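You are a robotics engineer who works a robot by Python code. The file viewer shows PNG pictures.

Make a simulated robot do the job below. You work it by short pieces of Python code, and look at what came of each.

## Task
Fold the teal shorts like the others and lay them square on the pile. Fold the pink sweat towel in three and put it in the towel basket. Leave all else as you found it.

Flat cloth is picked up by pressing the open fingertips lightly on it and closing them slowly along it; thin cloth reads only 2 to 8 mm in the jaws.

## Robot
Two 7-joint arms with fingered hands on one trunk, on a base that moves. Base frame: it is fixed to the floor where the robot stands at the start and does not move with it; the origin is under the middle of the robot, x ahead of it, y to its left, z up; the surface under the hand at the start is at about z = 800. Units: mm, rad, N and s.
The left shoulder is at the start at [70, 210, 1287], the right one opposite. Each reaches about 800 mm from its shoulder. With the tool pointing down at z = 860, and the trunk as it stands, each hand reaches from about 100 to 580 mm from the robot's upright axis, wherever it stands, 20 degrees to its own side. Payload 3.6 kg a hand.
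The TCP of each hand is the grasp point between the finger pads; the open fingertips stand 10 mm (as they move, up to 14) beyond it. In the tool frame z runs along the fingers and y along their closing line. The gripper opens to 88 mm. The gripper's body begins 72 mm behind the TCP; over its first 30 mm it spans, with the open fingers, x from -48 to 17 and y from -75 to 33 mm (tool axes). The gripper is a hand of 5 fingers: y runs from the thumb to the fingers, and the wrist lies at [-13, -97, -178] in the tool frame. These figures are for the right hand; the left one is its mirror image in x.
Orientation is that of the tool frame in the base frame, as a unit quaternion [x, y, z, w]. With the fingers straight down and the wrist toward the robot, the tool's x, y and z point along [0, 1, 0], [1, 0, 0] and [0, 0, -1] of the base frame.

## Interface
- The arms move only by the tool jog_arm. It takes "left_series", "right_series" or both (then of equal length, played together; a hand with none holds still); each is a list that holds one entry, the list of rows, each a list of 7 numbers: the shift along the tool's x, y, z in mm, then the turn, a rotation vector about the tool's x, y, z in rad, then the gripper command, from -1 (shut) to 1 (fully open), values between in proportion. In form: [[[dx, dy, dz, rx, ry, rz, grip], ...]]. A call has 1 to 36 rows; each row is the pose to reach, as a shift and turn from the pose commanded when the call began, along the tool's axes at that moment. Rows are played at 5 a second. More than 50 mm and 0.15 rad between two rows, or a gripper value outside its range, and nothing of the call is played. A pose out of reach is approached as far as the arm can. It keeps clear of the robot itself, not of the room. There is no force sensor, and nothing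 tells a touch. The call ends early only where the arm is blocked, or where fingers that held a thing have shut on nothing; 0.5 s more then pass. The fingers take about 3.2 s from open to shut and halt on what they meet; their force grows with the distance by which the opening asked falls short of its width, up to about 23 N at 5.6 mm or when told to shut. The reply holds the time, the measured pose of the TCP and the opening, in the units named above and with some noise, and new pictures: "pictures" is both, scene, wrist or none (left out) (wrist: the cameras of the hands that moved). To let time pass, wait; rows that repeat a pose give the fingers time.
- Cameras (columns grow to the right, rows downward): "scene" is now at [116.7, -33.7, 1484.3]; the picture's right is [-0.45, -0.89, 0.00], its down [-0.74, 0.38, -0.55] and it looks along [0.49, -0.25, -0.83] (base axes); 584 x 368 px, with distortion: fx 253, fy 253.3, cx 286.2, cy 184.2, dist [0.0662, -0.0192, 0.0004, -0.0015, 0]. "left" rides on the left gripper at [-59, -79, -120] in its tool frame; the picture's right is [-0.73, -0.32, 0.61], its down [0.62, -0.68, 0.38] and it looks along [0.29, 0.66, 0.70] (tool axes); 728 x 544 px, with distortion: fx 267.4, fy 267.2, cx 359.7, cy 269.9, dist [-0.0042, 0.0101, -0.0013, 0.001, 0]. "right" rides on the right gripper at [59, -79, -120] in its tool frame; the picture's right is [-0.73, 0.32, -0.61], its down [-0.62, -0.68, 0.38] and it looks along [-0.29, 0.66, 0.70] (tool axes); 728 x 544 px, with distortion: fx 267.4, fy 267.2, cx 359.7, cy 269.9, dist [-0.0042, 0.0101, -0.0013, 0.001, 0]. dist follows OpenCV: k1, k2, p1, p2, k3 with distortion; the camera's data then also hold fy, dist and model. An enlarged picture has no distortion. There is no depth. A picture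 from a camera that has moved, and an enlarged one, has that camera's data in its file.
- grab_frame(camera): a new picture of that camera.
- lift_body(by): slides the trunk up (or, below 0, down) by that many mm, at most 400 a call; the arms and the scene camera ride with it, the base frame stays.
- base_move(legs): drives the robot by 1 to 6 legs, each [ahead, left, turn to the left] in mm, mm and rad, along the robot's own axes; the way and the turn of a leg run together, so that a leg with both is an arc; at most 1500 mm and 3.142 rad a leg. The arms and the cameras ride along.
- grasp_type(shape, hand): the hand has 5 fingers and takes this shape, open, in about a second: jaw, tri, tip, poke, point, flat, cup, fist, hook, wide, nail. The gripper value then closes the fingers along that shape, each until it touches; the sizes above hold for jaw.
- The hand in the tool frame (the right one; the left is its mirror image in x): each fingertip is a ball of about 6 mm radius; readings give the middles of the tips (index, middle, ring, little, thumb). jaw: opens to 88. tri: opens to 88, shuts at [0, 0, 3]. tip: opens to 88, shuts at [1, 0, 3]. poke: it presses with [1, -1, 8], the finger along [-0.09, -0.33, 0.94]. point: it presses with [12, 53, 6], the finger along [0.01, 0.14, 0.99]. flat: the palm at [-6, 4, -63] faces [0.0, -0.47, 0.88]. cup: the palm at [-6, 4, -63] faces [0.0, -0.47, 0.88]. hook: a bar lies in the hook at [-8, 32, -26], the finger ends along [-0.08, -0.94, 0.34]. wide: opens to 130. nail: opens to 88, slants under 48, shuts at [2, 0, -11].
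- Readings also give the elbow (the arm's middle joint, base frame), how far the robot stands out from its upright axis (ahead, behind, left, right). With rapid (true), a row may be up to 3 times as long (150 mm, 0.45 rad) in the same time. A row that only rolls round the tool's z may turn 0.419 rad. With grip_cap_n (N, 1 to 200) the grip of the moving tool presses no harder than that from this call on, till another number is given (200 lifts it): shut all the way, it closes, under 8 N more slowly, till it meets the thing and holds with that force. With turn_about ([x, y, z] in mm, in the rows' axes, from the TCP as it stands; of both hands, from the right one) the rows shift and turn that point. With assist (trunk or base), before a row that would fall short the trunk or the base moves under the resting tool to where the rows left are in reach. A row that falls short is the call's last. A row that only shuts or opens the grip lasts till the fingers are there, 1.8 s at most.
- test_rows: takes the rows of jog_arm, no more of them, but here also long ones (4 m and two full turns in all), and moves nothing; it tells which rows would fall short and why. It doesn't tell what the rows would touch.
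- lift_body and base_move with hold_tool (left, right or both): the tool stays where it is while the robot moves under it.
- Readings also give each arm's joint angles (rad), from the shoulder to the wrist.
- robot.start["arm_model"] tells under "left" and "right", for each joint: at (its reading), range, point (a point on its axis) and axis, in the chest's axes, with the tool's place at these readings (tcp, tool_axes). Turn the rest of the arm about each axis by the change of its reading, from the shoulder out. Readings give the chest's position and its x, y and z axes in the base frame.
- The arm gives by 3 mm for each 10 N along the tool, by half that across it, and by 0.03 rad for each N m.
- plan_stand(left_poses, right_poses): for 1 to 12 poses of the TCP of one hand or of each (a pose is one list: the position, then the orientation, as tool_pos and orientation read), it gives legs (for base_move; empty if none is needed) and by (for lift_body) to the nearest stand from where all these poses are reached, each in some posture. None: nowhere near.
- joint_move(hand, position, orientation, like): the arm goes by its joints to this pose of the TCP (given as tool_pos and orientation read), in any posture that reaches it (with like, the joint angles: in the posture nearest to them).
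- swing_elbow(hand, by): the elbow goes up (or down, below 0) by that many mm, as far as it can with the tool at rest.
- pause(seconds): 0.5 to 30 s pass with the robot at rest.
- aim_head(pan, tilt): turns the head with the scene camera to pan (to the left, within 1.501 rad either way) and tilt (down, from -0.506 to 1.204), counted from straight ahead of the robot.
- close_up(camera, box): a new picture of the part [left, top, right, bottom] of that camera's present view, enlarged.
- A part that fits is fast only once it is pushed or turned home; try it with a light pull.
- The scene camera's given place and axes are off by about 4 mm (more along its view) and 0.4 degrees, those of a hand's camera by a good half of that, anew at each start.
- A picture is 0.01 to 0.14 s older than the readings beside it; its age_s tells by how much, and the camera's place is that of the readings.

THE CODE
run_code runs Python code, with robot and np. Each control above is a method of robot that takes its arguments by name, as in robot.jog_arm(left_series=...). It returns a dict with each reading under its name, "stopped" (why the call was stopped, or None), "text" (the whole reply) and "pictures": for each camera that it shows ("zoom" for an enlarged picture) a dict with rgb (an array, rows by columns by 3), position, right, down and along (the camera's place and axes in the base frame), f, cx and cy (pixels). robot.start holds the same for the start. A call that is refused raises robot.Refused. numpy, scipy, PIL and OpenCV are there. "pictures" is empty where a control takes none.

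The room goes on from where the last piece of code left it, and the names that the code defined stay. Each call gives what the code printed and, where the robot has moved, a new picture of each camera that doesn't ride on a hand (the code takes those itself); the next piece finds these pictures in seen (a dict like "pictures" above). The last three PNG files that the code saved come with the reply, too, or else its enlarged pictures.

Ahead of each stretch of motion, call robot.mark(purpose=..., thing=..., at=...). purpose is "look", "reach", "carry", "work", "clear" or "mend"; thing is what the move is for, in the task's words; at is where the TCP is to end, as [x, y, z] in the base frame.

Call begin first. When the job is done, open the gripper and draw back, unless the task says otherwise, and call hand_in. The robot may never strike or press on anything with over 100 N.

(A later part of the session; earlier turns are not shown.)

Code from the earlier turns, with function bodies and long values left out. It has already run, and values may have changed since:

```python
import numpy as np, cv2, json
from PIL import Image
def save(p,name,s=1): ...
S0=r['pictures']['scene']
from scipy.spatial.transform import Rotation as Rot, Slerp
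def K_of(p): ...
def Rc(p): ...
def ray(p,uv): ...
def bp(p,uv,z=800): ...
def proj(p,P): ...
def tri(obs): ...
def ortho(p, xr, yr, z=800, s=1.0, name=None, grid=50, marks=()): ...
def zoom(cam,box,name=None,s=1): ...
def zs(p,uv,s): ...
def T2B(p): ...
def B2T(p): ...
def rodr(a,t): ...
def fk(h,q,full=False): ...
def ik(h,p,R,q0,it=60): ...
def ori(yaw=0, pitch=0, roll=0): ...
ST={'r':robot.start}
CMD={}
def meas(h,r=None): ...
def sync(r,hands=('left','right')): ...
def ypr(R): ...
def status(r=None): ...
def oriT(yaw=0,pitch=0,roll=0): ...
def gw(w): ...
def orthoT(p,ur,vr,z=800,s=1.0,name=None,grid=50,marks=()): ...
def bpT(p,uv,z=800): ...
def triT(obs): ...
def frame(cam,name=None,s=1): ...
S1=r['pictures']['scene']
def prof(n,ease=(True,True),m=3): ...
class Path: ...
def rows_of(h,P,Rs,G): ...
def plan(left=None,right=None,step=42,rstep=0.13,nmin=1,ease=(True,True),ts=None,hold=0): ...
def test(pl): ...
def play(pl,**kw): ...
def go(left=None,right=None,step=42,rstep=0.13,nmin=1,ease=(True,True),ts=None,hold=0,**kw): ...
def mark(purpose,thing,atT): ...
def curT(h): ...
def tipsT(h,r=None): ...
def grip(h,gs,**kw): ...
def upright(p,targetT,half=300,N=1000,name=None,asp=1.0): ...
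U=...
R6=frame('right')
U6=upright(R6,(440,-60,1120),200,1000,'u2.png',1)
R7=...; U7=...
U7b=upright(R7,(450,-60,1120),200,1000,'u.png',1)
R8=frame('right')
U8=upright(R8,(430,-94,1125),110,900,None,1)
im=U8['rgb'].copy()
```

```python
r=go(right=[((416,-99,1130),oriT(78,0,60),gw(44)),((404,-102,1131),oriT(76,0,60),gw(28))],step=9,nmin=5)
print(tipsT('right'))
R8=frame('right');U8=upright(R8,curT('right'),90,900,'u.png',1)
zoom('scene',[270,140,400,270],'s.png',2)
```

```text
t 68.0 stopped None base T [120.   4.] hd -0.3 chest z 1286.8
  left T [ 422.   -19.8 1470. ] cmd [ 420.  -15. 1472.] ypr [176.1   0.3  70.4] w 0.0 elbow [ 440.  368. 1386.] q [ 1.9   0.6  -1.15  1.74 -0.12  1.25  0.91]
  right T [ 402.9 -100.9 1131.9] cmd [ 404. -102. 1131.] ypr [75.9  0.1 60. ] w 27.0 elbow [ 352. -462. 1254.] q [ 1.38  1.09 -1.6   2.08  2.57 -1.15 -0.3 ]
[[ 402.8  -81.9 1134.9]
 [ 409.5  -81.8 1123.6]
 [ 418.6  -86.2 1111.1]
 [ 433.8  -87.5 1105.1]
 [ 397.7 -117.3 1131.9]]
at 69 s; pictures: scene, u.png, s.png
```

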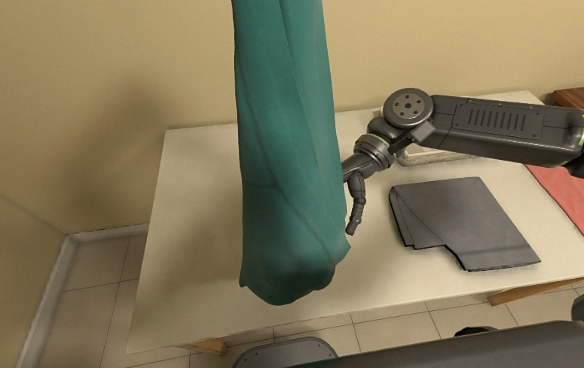

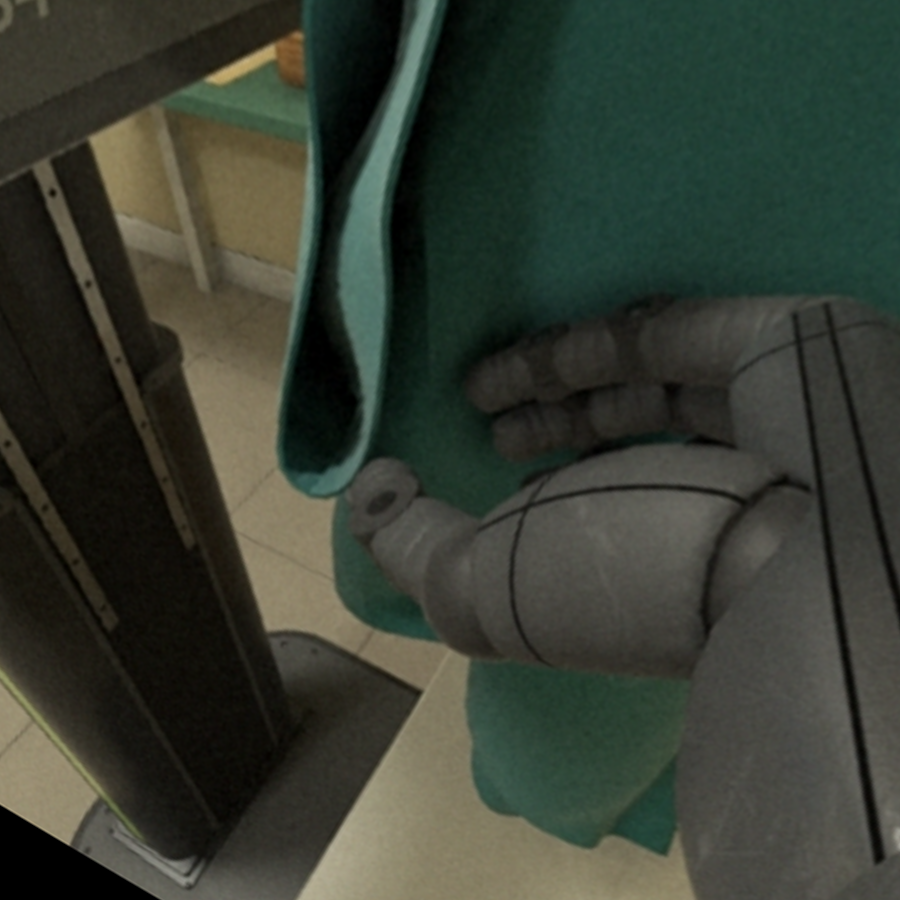

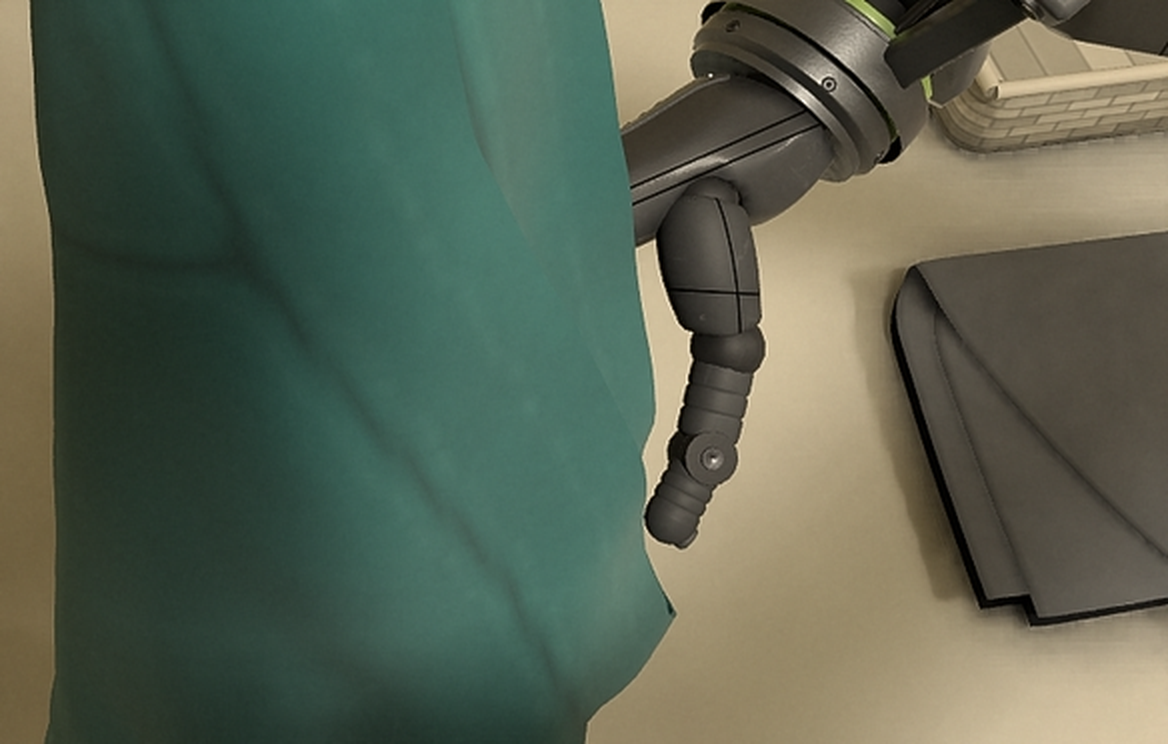

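```python
R8=frame('right');U8=upright(R8,curT('right'),110,900,'u.png',1)
H8=zoom('scene',[270,170,400,300],'s.png',2)
```

```text
at 69 s; pictures: u.png, s.png
```

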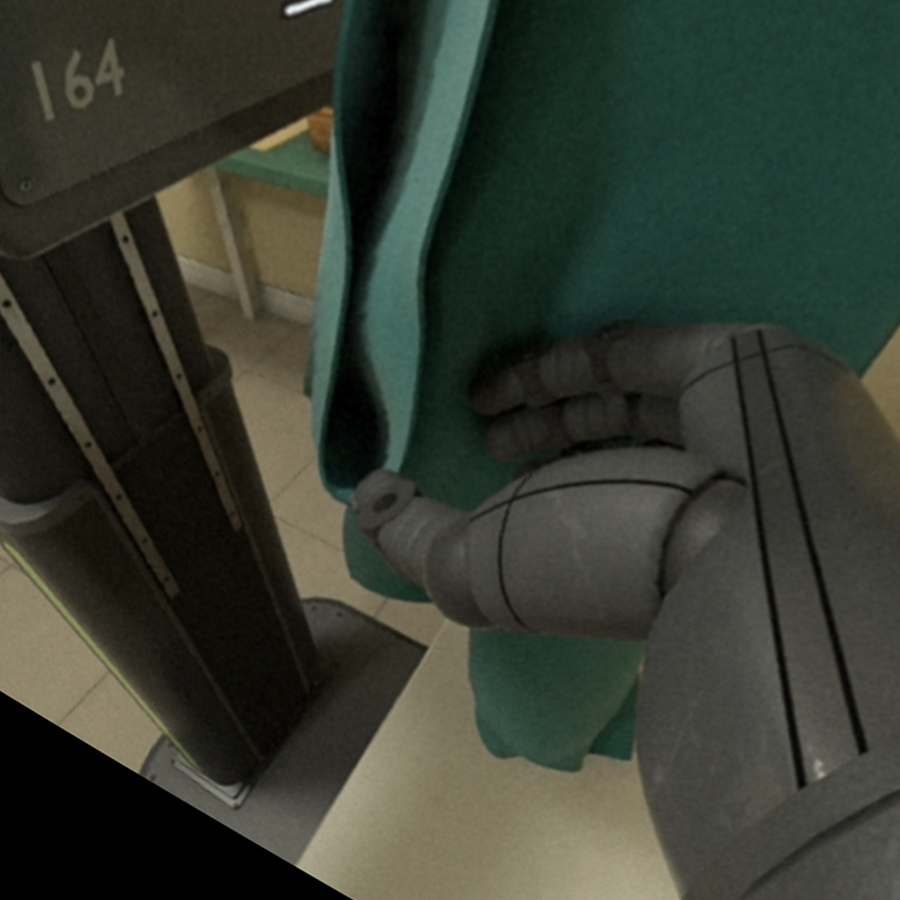

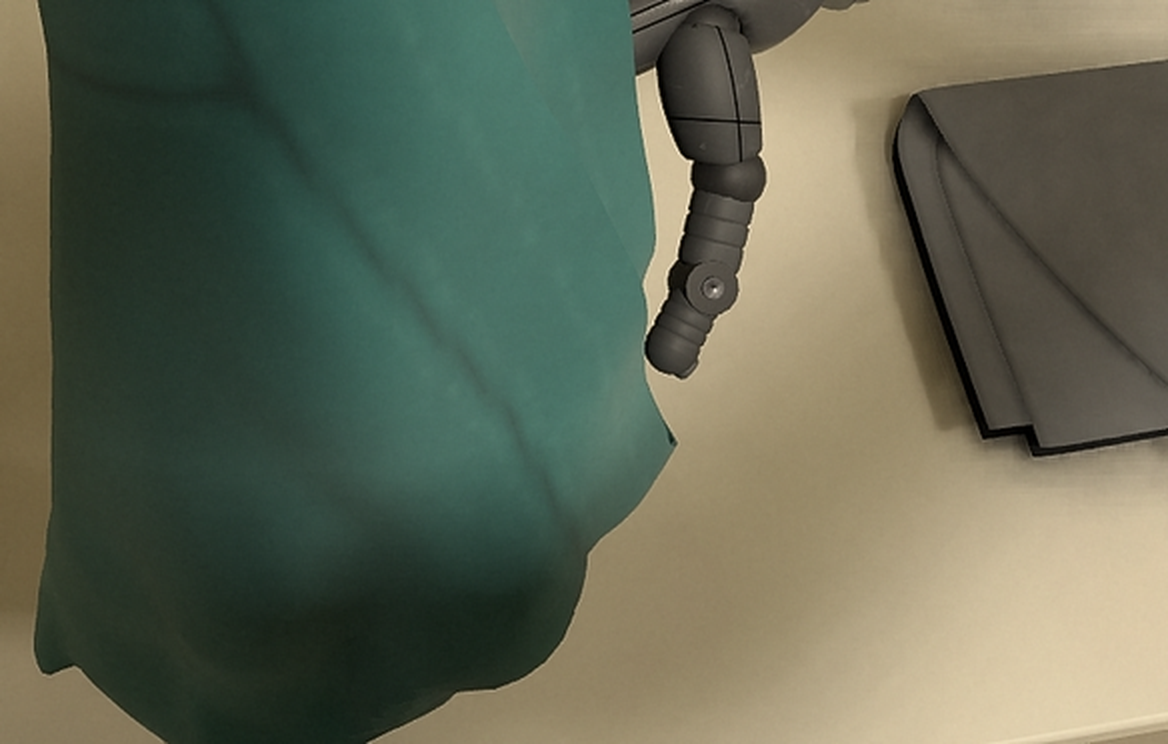

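```python
print('corner',triT([(U8,(345,500)),zs(H8,(676,443),2)]))
print('band end',bpT(*zs(H8,(587,552),2),1116))
print('thumb',B2T(U8['position']), bpT(*zs(H8,(672,350),2),1131.9), tipsT('right')[4])
# outer waist edge and inner edge on given heights
for nm,uv in [('outer',(645,380)),('outer2',(640,280)),('outer3',(560,120))]:
    d=B2T(ray(*zs(H8,uv,2))[0]);o=B2T(H8['position'])
    best=[]
    for z in range(1110,1260,10):
        P=o+d*(z-o[2])/d[2];best.append((P.round(0).tolist(),proj(U8,T2B(P))[0].round(0).tolist()))
    print(nm,best)
```

```text
corner (array([ 378.5, -120.7, 1115.2]), [4.3, 4.3])
band end [ 350.82930074  -92.84232576 1116.        ]
thumb [ 456.23709523 -196.51860711 1243.6       ] [ 394.35902401 -124.97856677 1131.9       ] [ 397.7 -117.3 1131.9]
outer [([396.0, -122.0, 1110.0], [383.0, 547.0]), ([392.0, -119.0, 1120.0], [374.0, 508.0]), ([388.0, -116.0, 1130.0], [363.0, 467.0]), ([384.0, -113.0, 1140.0], [353.0, 423.0]), ([380.0, -110.0, 1150.0], [341.0, 378.0]), ([376.0, -107.0, 1160.0], [329.0, 329.0]), ([372.0, -104.0, 1170.0], [316.0, 278.0]), ([368.0, -101.0, 1180.0], [303.0, 223.0]), ([364.0, -97.0, 1190.0], [289.0, 166.0]), ([360.0, -94.0, 1200.0], [273.0, 104.0]), ([356.0, -91.0, 1210.0], [257.0, 39.0]), ([352.0, -88.0, 1220.0], [240.0, -31.0]), ([348.0, -85.0, 1230.0], [221.0, -105.0]), ([344.0, -82.0, 1240.0], [201.0, -185.0]), ([340.0, -79.0, 1250.0], [180.0, -271.0])]
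outer2 [([426.0, -130.0, 1110.0], [476.0, 623.0]), ([421.0, -126.0, 1120.0], [465.0, 579.0]), ([416.0, -123.0, 1130.0], [453.0, 534.0]), ([412.0, -120.0, 1140.0], [441.0, 486.0]), ([407.0, -116.0, 1150.0], [428.0, 435.0]), ([402.0, -113.0, 1160.0], [415.0, 382.0]), ([397.0, -110.0, 1170.0], [401.0, 326.0]), ([392.0, -106.0, 1180.0], [386.0, 266.0]), ([388.0, -103.0, 1190.0], [370.0, 203.0]), ([383.0, -100.0, 1200.0], [353.0, 135.0]), ([378.0, -97.0, 1210.0], [335.0, 64.0]), ([373.0, -93.0, 1220.0], [315.0, -13.0]), ([368.0, -90.0, 1230.0], [295.0, -95.0]), ([364.0, -87.0, 1240.0], [273.0, -182.0]), ([359.0, -83.0, 1250.0], [249.0, -277.0])]
outer3 [([483.0, -121.0, 1110.0], [739.0, 710.0]), ([477.0, -118.0, 1120.0], [727.0, 662.0]), ([471.0, -115.0, 1130.0], [713.0, 612.0]), ([464.0, -112.0, 1140.0], [699.0, 559.0]), ([458.0, -109.0, 1150.0], [684.0, 503.0]), ([452.0, -106.0, 1160.0], [669.0, 444.0]), ([445.0, -102.0, 1170.0], [652.0, 381.0]), ([439.0, -99.0, 1180.0], [635.0, 315.0]), ([433.0, -96.0, 1190.0], [616.0, 245.0]), ([426.0, -93.0, 1200.0], [597.0, 171.0]), ([420.0, -90.0, 1210.0], [576.0, 92.0]), ([414.0, -87.0, 1220.0], [554.0, 7.0]), ([407.0, -84.0, 1230.0], [530.0, -83.0]), ([401.0, -81.0, 1240.0], [504.0, -179.0]), ([395.0, -78.0, 1250.0], [477.0, -283.0])]
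at 69 s; pictures: none, as the robot has not moved
```

```python
def tcp_for_index(ix,R,w): return np.array(ix)-B2T(R@np.array([5,w/2+6,3]))
ix=np.array([402,-82,1135.])
keys=[]
for yaw,w in [(72,46),(62,58),(45,60),(27,58)]:
    R=oriT(yaw,0,60);keys.append((tcp_for_index(ix,R,w),R,gw(w)))
print([k[0].round() for k in keys])
pl=plan(right=keys,step=10,rstep=0.11,ts=[2,3.2,4.5,6]);t=test(pl)
if 'every row' in t['text']:
    r=play(pl);status(r);print(tipsT('right'))
    R8=frame('right');U8=upright(R8,curT('right'),110,900,'u.png',1)
    H8=zoom('scene',[270,170,400,300],'s.png',2)
```

```text
[array([ 398., -111., 1132.]), array([ 390., -115., 1132.]), array([ 380., -111., 1132.]), array([ 373., -102., 1132.])]
16 rows: right hand would fall short: row 13, 14, 15, 16 (row 13: joint 4 at its end (1 is at the shoulder); short by 4.0 mm and 0.07 rad; the last pose is in reach with the trunk moved by 100.0 mm; with assist the robot looks for a place from which the rows are in reach)
right fingertips at the last pose, as now bent (base frame): [[360.0, -168.0, 1136.0], [362.0, -175.0, 1123.0], [364.0, -184.0, 1113.0], [370.0, -199.0, 1107.0], [321.0, -182.0, 1132.0]]
at 69 s; pictures: scene
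```

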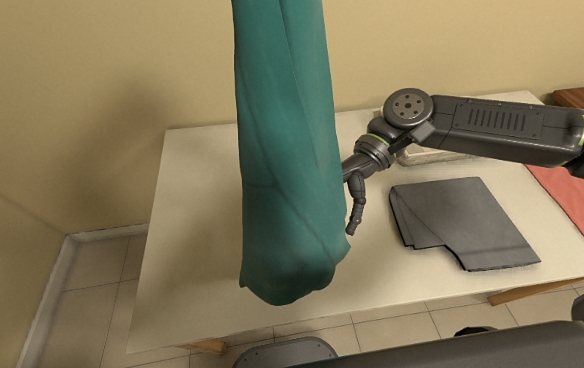

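```python
ix=np.array([401,-81,1135.])
keys=[]
for yaw,roll,w in [(72,61,46),(62,64,58),(50,67,60),(37,70,58)]:
    R=oriT(yaw,0,roll);keys.append((tcp_for_index(ix,R,w),R,gw(w)))
print([k[0].round() for k in keys])
pl=plan(right=keys,step=10,rstep=0.11,ts=[2,3.2,4.3,5.5]);t=test(pl)
if 'every row' in t['text']:
    r=play(pl);status(r);print(tipsT('right'))
    R8=frame('right');U8=upright(R8,curT('right'),110,900,'u.png',1)
    H8=zoom('scene',[270,170,400,300],'s.png',2)
```

```text
[array([ 397., -110., 1132.]), array([ 389., -114., 1132.]), array([ 381., -112., 1132.]), array([ 376., -106., 1131.])]
14 rows: every row is in reach
right fingertips at the last pose, as now bent (base frame): [[360.0, -170.0, 1136.0], [362.0, -174.0, 1122.0], [366.0, -181.0, 1110.0], [373.0, -193.0, 1102.0], [324.0, -189.0, 1131.0]]
t 72.4 stopped None base T [120.   4.] hd -0.3 chest z 1286.8
  left T [ 422.1  -20.1 1469.9] cmd [ 420.  -15. 1472.] ypr [176.2   0.4  70.3] w 0.0 elbow [ 440.  368. 1386.] q [ 1.9   0.6  -1.15  1.74 -0.12  1.25  0.91]
  right T [ 374.9 -104.8 1131.9] cmd [ 375.8 -105.7 1131.3] ypr [37.2  0.3 69.9] w 57.4 elbow [ 216. -510. 1273.] q [ 1.17  1.56 -1.64  2.47  2.69 -0.56 -0.31]
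[[ 400.5  -79.9 1135.3]
 [ 402.9  -84.1 1122.8]
 [ 408.2  -89.6 1110.5]
 [ 419.  -101.4 1102.9]
 [ 343.7 -124.1 1131.1]]
at 73 s; pictures: scene, u.png, s.png
```

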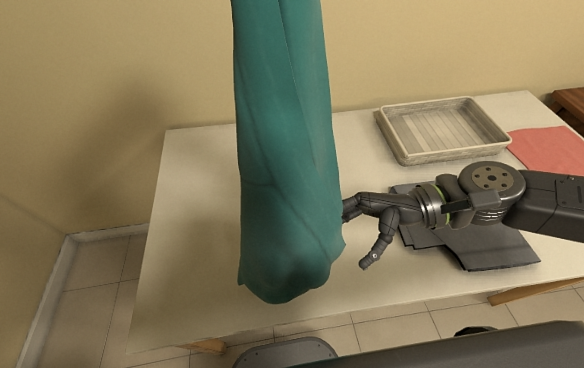

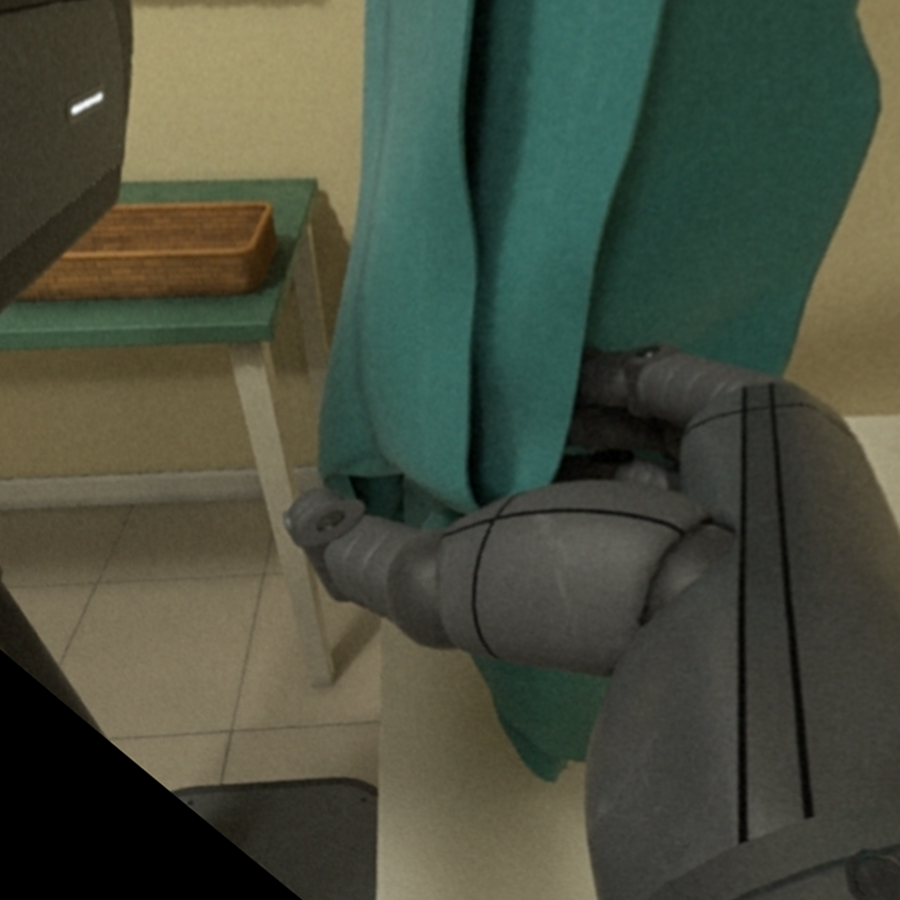

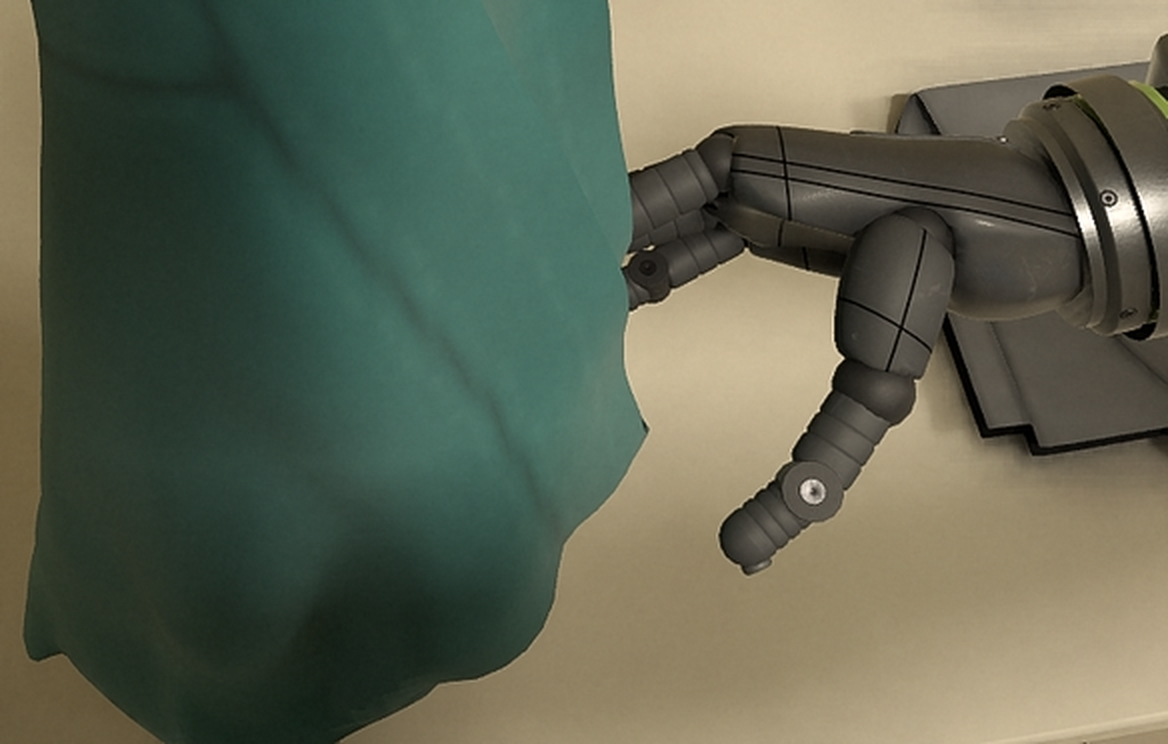

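```python
r=go(right=[((381,-89,1130),oriT(37,0,70),-1)],nmin=10,ease=(False,False),hold=3)
print(tipsT('right'))
R8=frame('right');U8=upright(R8,curT('right'),90,900,'u.png',1)
H8=zoom('scene',[270,170,400,300],'s.png',2)
```

```text
t 77.9 stopped None base T [120.   4.] hd -0.3 chest z 1286.8
  left T [ 422.1  -20.  1469.9] cmd [ 420.  -15. 1472.] ypr [176.2   0.4  70.3] w 0.0 elbow [ 440.  368. 1386.] q [ 1.9   0.6  -1.15  1.74 -0.12  1.25  0.91]
  right T [ 379.7  -88.7 1130.7] cmd [ 381.  -89. 1130.] ypr [37.2  0.3 69.9] w 0.0 elbow [ 233. -507. 1265.] q [ 1.17  1.5  -1.63  2.47  2.64 -0.5  -0.25]
[[ 379.1  -81.4 1134.6]
 [ 381.5  -88.4 1119. ]
 [ 382.8  -95.8 1108.6]
 [ 393.4 -106.9 1100.8]
 [ 371.   -90.  1130.9]]
at 79 s; pictures: scene, u.png, s.png
```

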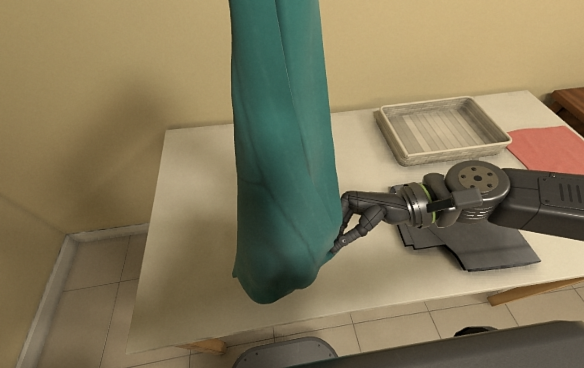

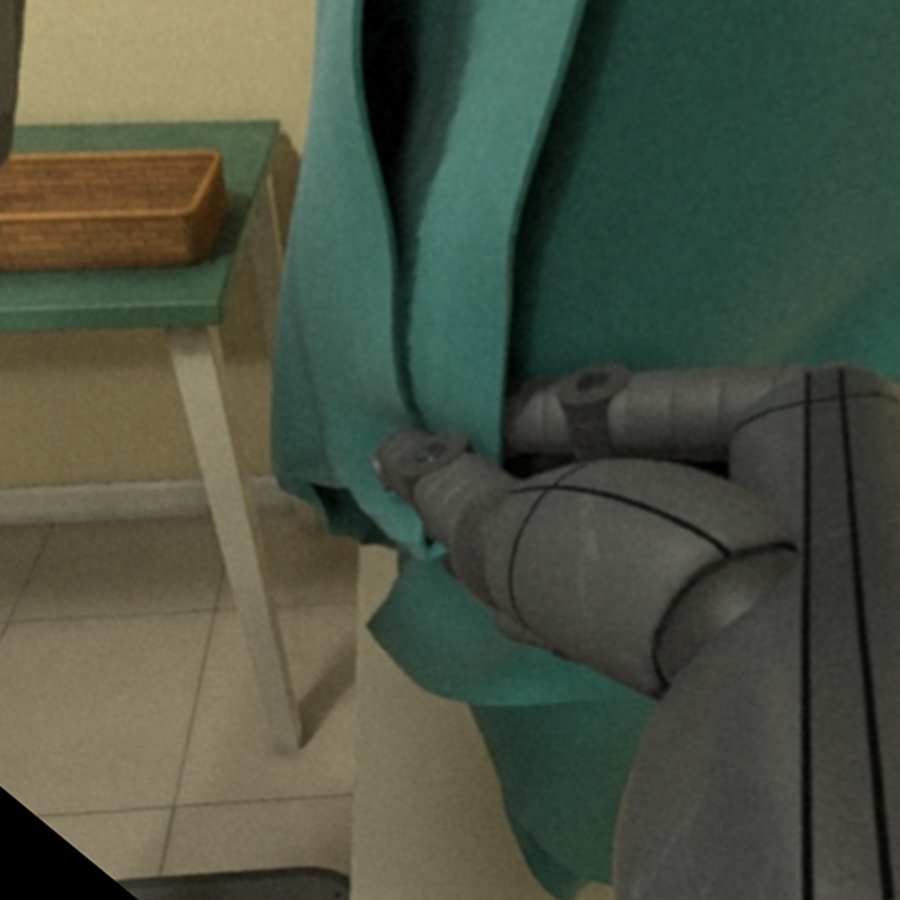

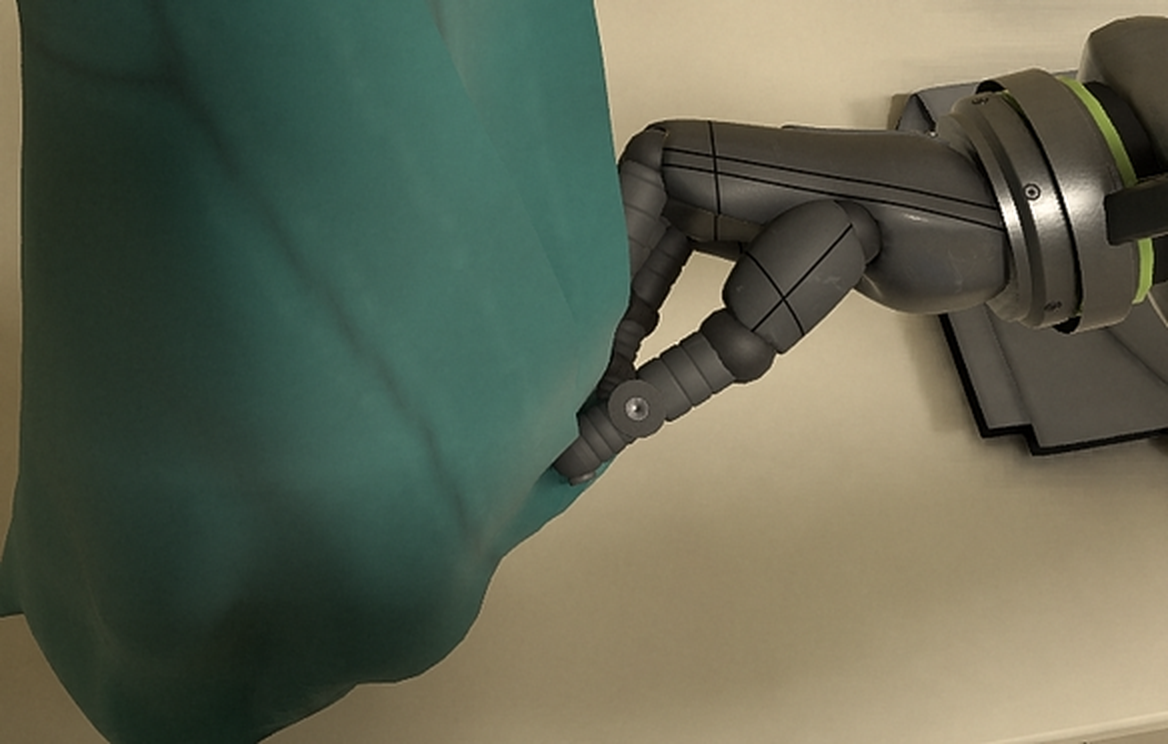

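```python
print('leg foot',bpT(*zs(S0,(552,797),2.5),0),bpT(*zs(S1,(490,777),2.2),0), 'leg top',bpT(*zs(S0,(430,735),2.5),700))
print('column',triT([(U6,(226,765)),(U7b,(242,652))]),triT([(U6,(298,715)),(U7b,(299,603))]),'chest corner',triT([(U6,(158,403)),(U7b,(110,377))]))
pl0=curT('left');pr0=curT('right');d0=pl0-pr0;print(np.linalg.norm(d0))
def spread_keys(uE=480,zE=1340,D=352,oL=(-35,20,-45),oR=(35,20,45),n=6):
    KL=[];KR=[]
    m0=(pl0+pr0)/2;m1=np.array([uE,0,zE]);a0=d0/np.linalg.norm(d0);a1=np.array([0,1.,0])
    sl=Slerp([0,.3,.6,1],Rot.from_matrix([CMD['left'][1],oriT(-130,30,45),oriT(-75,40,0),oriT(*oL)]));sr=Slerp([0,1],Rot.from_matrix([CMD['right'][1],oriT(*oR)]))
    om=np.arccos(a0@a1)
    for s in np.linspace(0,1,n+1)[1:]:
        a=(np.sin((1-s)*om)*a0+np.sin(s*om)*a1)/np.sin(om);m=m0+(m1-m0)*s+np.array([60,0,15])*np.sin(np.pi*s)
        dd=np.linalg.norm(d0)*(1-s)+D*s-10*np.sin(np.pi*s)
        KL.append((m+a*dd/2,sl(s).as_matrix()));KR.append((m-a*dd/2,sr(s).as_matrix()))
    return KL,KR,np.linspace(0,1,n+1)[1:]
for kw in [dict(),dict(uE=520,oL=(-40,35,-20),oR=(40,35,20)),dict(uE=450,oL=(-55,30,-25),oR=(55,30,25))]:
    KL,KR,ts=spread_keys(n=10,**kw);pl=plan(KL,KR,ts=ts,step=30);print(kw);test(pl)
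```

```text
leg foot [359.65434096 277.38157488   0.        ] [354.81111147 287.47690539   0.        ] leg top [345.67864018 269.03642517 700.        ]
column (array([ 67. , -39.7, 702.3]), [0.8, 0.8]) (array([ 58.2,  54.5, 692.5]), [0.4, 0.4]) chest corner (array([ 227.4,  -89.3, 1128.8]), [0.1, 0.1])
352.08095659947304
{}
34 rows: left hand would fall short: row 27, 28, 29, 30, 31, 32, 33, 34 (row 27: joint 1, 7 at its end (1 is at the shoulder); short by 7.0 mm and 0.07 rad; another posture of the arm reaches the last pose; with assist the robot looks for a place from which the rows are in reach)
left fingertips at the last pose, as now bent (base frame): [[507.0, 56.0, 1341.0], [503.0, 72.0, 1332.0], [513.0, 79.0, 1321.0], [523.0, 92.0, 1319.0], [496.0, 64.0, 1345.0]]
right fingertips at the last pose, as now bent (base frame): [[433.0, -265.0, 1343.0], [435.0, -275.0, 1333.0], [436.0, -287.0, 1324.0], [440.0, -304.0, 1322.0], [424.0, -269.0, 1338.0]]
{'uE': 520, 'oL': (-40, 35, -20), 'oR': (40, 35, 20)}
34 rows: left hand would fall short: row 28, 29, 30, 31, 32, 33, 34 (row 28: joint 1, 7 at its end (1 is at the shoulder); short by 6.0 mm and 0.035 rad; another posture of the arm reaches the last pose; with assist the robot looks for a place from which the rows are in reach)
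left fingertips at the last pose, as now bent (base frame): [[545.0, 49.0, 1341.0], [545.0, 66.0, 1334.0], [558.0, 74.0, 1329.0], [566.0, 88.0, 1333.0], [533.0, 55.0, 1341.0]]
right fingertips at the last pose, as now bent (base frame): [[472.0, -274.0, 1342.0], [476.0, -286.0, 1336.0], [479.0, -300.0, 1332.0], [482.0, -317.0, 1336.0], [465.0, -279.0, 1335.0]]
{'uE': 450, 'oL': (-55, 30, -25), 'oR': (55, 30, 25)}
34 rows: left hand would fall short: row 29, 30, 31, 32, 33, 34 (row 29: joint 1, 7 at its end (1 is at the shoulder); short by 10.0 mm and 0.052 rad; another posture of the arm reaches the last pose; with assist the robot looks for a place from which the rows are in reach)
left fingertips at the last pose, as now bent (base frame): [[474.0, 61.0, 1341.0], [477.0, 78.0, 1334.0], [491.0, 82.0, 1327.0], [504.0, 93.0, 1331.0], [463.0, 71.0, 1341.0]]
right fingertips at the last pose, as now bent (base frame): [[401.0, -258.0, 1342.0], [408.0, -269.0, 1335.0], [415.0, -282.0, 1330.0], [422.0, -297.0, 1333.0], [396.0, -265.0, 1336.0]]
at 81 s; pictures: scene
```

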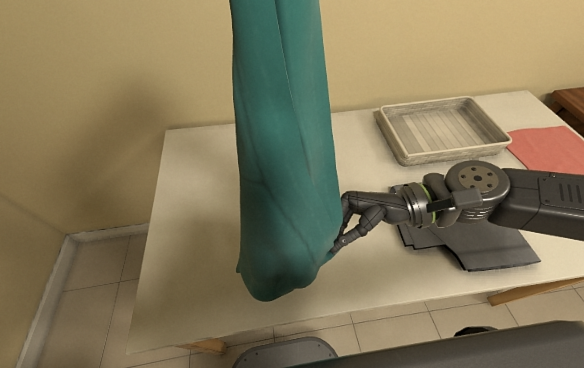

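```python
def spread_keys(uE=620,zE=1345,D=352,oL=(-25,45,0),oR=(25,45,0),n=10,bulge=60):
    KL=[];KR=[]
    m0=(pl0+pr0)/2;m1=np.array([uE,0,zE]);a0=d0/np.linalg.norm(d0);a1=np.array([0,1.,0])
    sl=Slerp([0,.3,.6,1],Rot.from_matrix([CMD['left'][1],oriT(-125,35,45),oriT(-70,48,10),oriT(*oL)]));sr=Slerp([0,1],Rot.from_matrix([CMD['right'][1],oriT(*oR)]))
    om=np.arccos(a0@a1)
    for s in np.linspace(0,1,n+1)[1:]:
        a=(np.sin((1-s)*om)*a0+np.sin(s*om)*a1)/np.sin(om);m=m0+(m1-m0)*s+np.array([bulge,0,15])*np.sin(np.pi*s)
        dd=np.linalg.norm(d0)*(1-s)+D*s-8*np.sin(np.pi*s)
        KL.append((m+a*dd/2,sl(s).as_matrix()));KR.append((m-a*dd/2,sr(s).as_matrix()))
    return KL,KR,np.linspace(0,1,n+1)[1:]
for kw in [dict(),dict(uE=660),dict(uE=580,oL=(-30,50,0),oR=(30,50,0)),dict(uE=640,oL=(-15,55,-10),oR=(15,55,10))]:
    KL,KR,ts=spread_keys(**kw);pl=plan(KL,KR,ts=ts,step=30);print(kw);test(pl)
```

```text
{}
31 rows: left hand would fall short: row 25, 26, 27, 28, 29, 30, 31 (row 25: joint 3, 7 at its end (1 is at the shoulder); short by 8.0 mm and 0.07 rad; another posture of the arm reaches the last pose; with assist the robot looks for a place from which the rows are in reach)
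left fingertips at the last pose, as now bent (base frame): [[646.0, 32.0, 1347.0], [642.0, 49.0, 1341.0], [653.0, 60.0, 1342.0], [655.0, 75.0, 1350.0], [633.0, 34.0, 1342.0]]
right fingertips at the last pose, as now bent (base frame): [[571.0, -296.0, 1346.0], [573.0, -310.0, 1345.0], [572.0, -325.0, 1345.0], [568.0, -340.0, 1353.0], [565.0, -301.0, 1339.0]]
{'uE': 660}
31 rows: left hand would fall short: row 26, 27, 28, 29, 30, 31 (row 26: joint 3, 7 at its end (1 is at the shoulder); short by 9.0 mm and 0.087 rad; another posture of the arm reaches the last pose; with assist the robot looks for a place from which the rows are in reach)
left fingertips at the last pose, as now bent (base frame): [[685.0, 24.0, 1347.0], [682.0, 41.0, 1341.0], [693.0, 53.0, 1342.0], [694.0, 68.0, 1350.0], [672.0, 27.0, 1342.0]]
right fingertips at the last pose, as now bent (base frame): [[611.0, -304.0, 1346.0], [612.0, -318.0, 1344.0], [611.0, -334.0, 1344.0], [607.0, -348.0, 1353.0], [605.0, -310.0, 1339.0]]
{'uE': 580, 'oL': (-30, 50, 0), 'oR': (30, 50, 0)}
31 rows: left hand would fall short: row 24, 25, 26, 27, 28, 29, 30, 31 (row 24: joint 7 at its end (1 is at the shoulder); short by 3.0 mm and 0.017 rad; another posture of the arm reaches the last pose; with assist the robot looks for a place from which the rows are in reach)
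left fingertips at the last pose, as now bent (base frame): [[605.0, 39.0, 1348.0], [604.0, 56.0, 1341.0], [616.0, 66.0, 1342.0], [618.0, 81.0, 1350.0], [593.0, 42.0, 1342.0]]
right fingertips at the last pose, as now bent (base frame): [[532.0, -287.0, 1346.0], [535.0, -301.0, 1345.0], [535.0, -316.0, 1344.0], [532.0, -331.0, 1352.0], [527.0, -293.0, 1339.0]]
{'uE': 640, 'oL': (-15, 55, -10), 'oR': (15, 55, 10)}
31 rows: every row is in reach
left fingertips at the last pose, as now bent (base frame): [[667.0, 30.0, 1349.0], [661.0, 45.0, 1340.0], [669.0, 58.0, 1338.0], [668.0, 74.0, 1343.0], [654.0, 29.0, 1343.0]]
right fingertips at the last pose, as now bent (base frame): [[592.0, -301.0, 1348.0], [592.0, -315.0, 1344.0], [588.0, -330.0, 1341.0], [580.0, -344.0, 1345.0], [587.0, -304.0, 1339.0]]
at 81 s; pictures: scene
```

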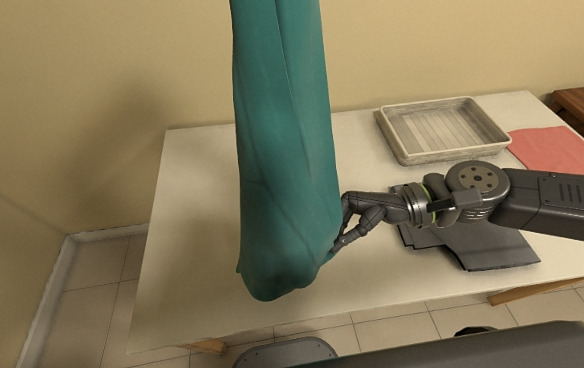

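```python
mark('work','teal shorts',(640,176,1345))
r=play(pl);status(r)
r=robot.aim_head(pan=0,tilt=0.72);ST['r']=r
```

```text
t 87.4 stopped None base T [120.   4.] hd -0.3 chest z 1286.0
  left T [ 635.9  177.6 1342.9] cmd [ 640.  176. 1345.] ypr [-13.2  55.2 -10.1] w 0.0 elbow [ 289.  489. 1393.] q [ 2.52  1.15 -2.29  2.43  0.2  -0.91  1.95]
  right T [ 639.3 -174.2 1345.8] cmd [ 640. -176. 1345.] ypr [15.  54.9 10. ] w 0.0 elbow [ 303. -489. 1301.] q [ 1.63  1.28 -1.31  2.39  0.37 -0.9   1.51]
at 89 s; pictures: scene
```

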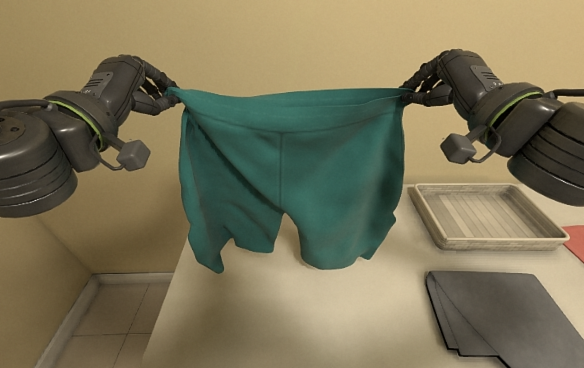

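```python
S9=frame('scene','s.png',2.2);L9=frame('left','l.png');R9=frame('right','r.png')
```

```text
at 90 s; pictures: s.png, l.png, r.png
```

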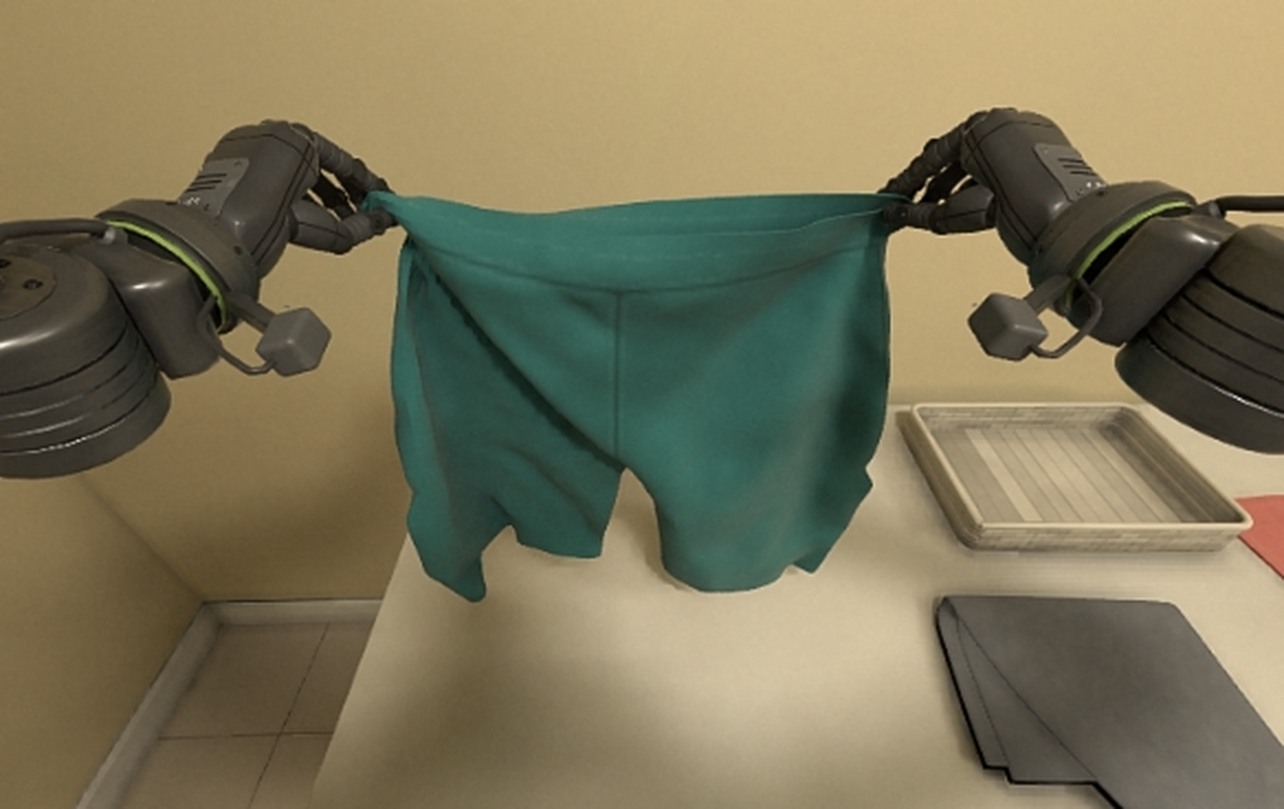

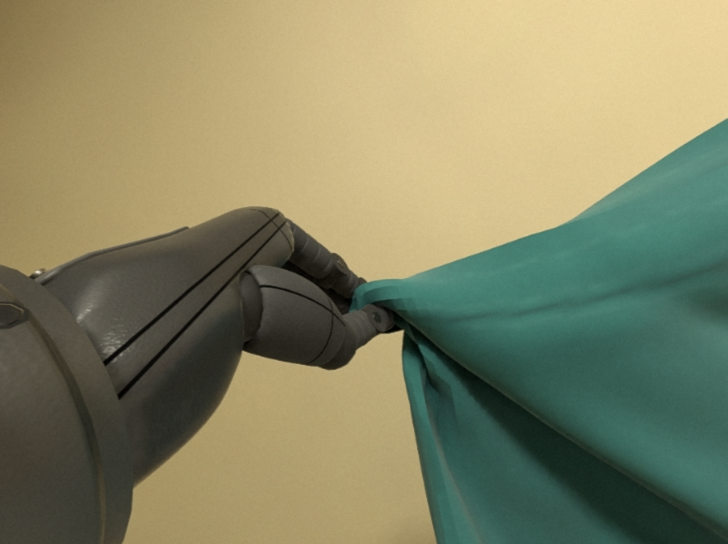

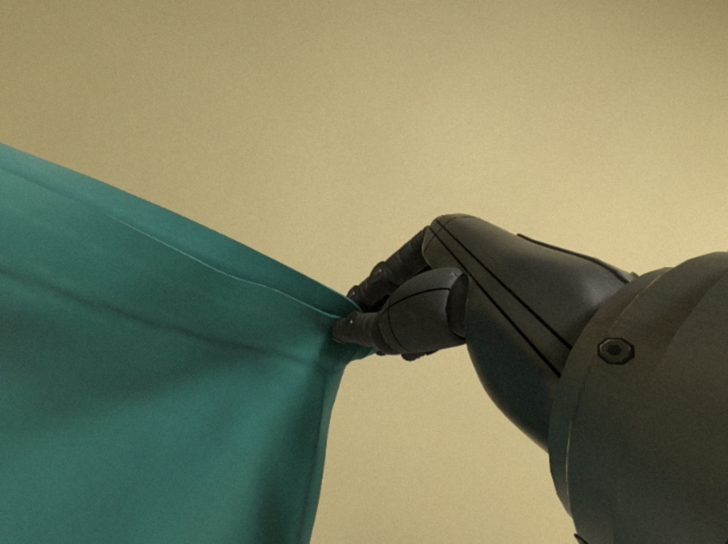

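```python
a=orthoT(R7,(-1500,600),(-900,1200),z=0,s=0.3,grid=200,name='o1.png');b=orthoT(R6,(-1500,600),(-900,1200),z=0,s=0.3,grid=200,name='o2.png')
Image.fromarray(np.hstack([np.array(Image.open('o1.png')),np.array(Image.open('o2.png'))])).save('o3.png')
import os;os.remove('o1.png');os.remove('o2.png')
for u,yw,pt,rl in [(520,40,50,0),(470,55,45,0),(420,65,45,0),(440,60,55,-20),(440,45,30,30)]:
    print(u,yw,pt,rl);pl=plan([((u,181,1320),oriT(-yw,pt,-rl))],[((u,-181,1320),oriT(yw,pt,rl))]);r=robot.test_rows(**{h+'_series':[[[float(x) for x in r] for r in rows_of(h,*pl[h])]] for h in pl});print(r['text'].split('left fingertips')[0])
```

```text
520 40 50 0
left hand would fall short: row 3, 4, 5, 6, 7 (row 3: joint 4 at its end (1 is at the shoulder); short by 7.0 mm and 0.017 rad; the last pose is in reach with the trunk moved by -100.0 mm; with assist the robot looks for a place from which the rows are in reach)
right hand would fall short: row 5, 6, 7 (row 5: joint 4 at its end (1 is at the shoulder); short by 24.0 mm and 0.087 rad; the last pose is in reach with the trunk moved by -50.0 mm; with assist the robot looks for a place from which the rows are in reach)

470 55 45 0
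left hand would fall short: row 4, 5, 6, 7, 8, 9, 10 (row 4: joint 4 at its end (1 is at the shoulder); short by 10.0 mm and 0.035 rad; the last pose is in reach with the trunk moved by -50.0 mm; with assist the robot looks for a place from which the rows are in reach)

420 65 45 0
left hand would fall short: row 4, 5, 6, 7, 8, 9, 10, 11 (row 4: joint 4 at its end (1 is at the shoulder); short by 21.0 mm and 0.07 rad; the last pose is in reach with the trunk moved by -50.0 mm; with assist the robot looks for a place from which the rows are in reach)

440 60 55 -20
left hand would fall short: row 4, 5, 6, 7, 8, 9, 10, 11 (row 4: joint 4 at its end (1 is at the shoulder); short by 28.0 mm and 0.122 rad; the last pose is in reach with the trunk moved by -100.0 mm; with assist the robot looks for a place from which the rows are in reach)
right hand would fall short: row 5, 6, 7, 8, 9, 10, 11 (row 5: joint 4 at its end (1 is at the shoulder); short by 27.0 mm and 0.122 rad; the last pose is in reach with the trunk moved by -50.0 mm; with assist the robot looks for a place from which the rows are in reach)

440 45 30 30
left hand would fall short: row 5, 6, 7, 8, 9, 10 (row 5: joint 4 at its end (1 is at the shoulder); short by 31.0 mm and 0.122 rad; the last pose is in reach with the trunk moved by -50.0 mm; with assist the robot looks for a place from which the rows are in reach)
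at 90 s; pictures: scene, o3.png
```

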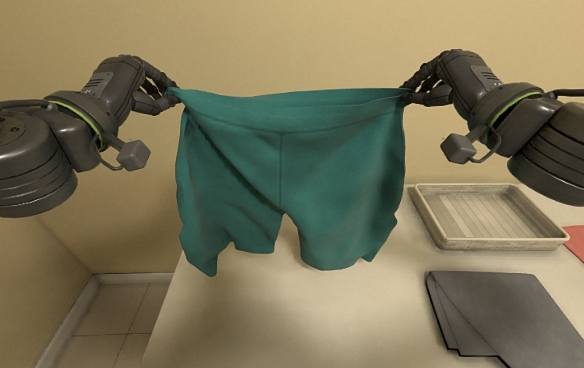

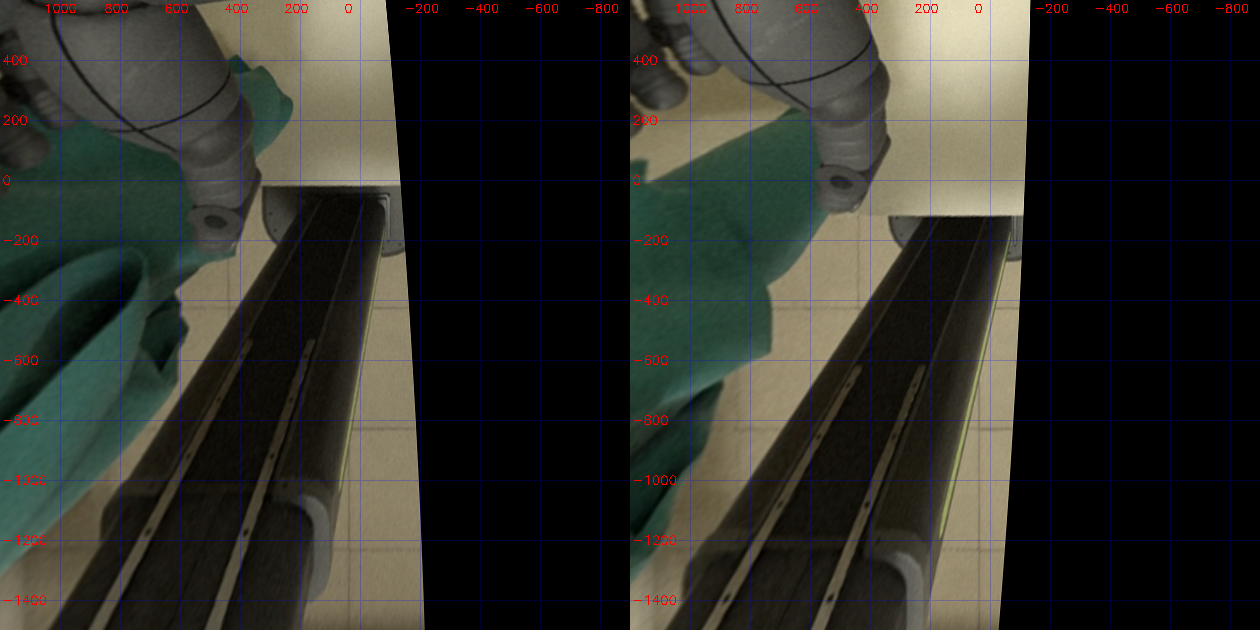

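```python
def resync(r):
    # after base or trunk moves: keep grips, take poses from the readings
    sync(r);status(r)
mark('work','teal shorts',(240,176,1345))
r=robot.base_move(legs=[[-400,-14,0.005]]);resync(r)
S=r['pictures']['scene'];save(S,'s.png',2.2)
```

```text
t 93.0 stopped None base T [-280.   -7.] hd 0.6 chest z 1286.0
  left T [ 235.1  168.2 1343.6] cmd [ 235.1  168.2 1343.6] ypr [-12.6  55.2 -10.1] w 0.0 elbow [-113.  476. 1393.] q [ 2.52  1.15 -2.29  2.43  0.2  -0.91  1.95]
  right T [ 242.2 -183.6 1346.4] cmd [ 242.2 -183.6 1346.4] ypr [15.6 55.1 10. ] w 0.0 elbow [ -89. -502. 1301.] q [ 1.63  1.28 -1.3   2.4   0.37 -0.9   1.51]
at 93 s; pictures: scene, s.png
```

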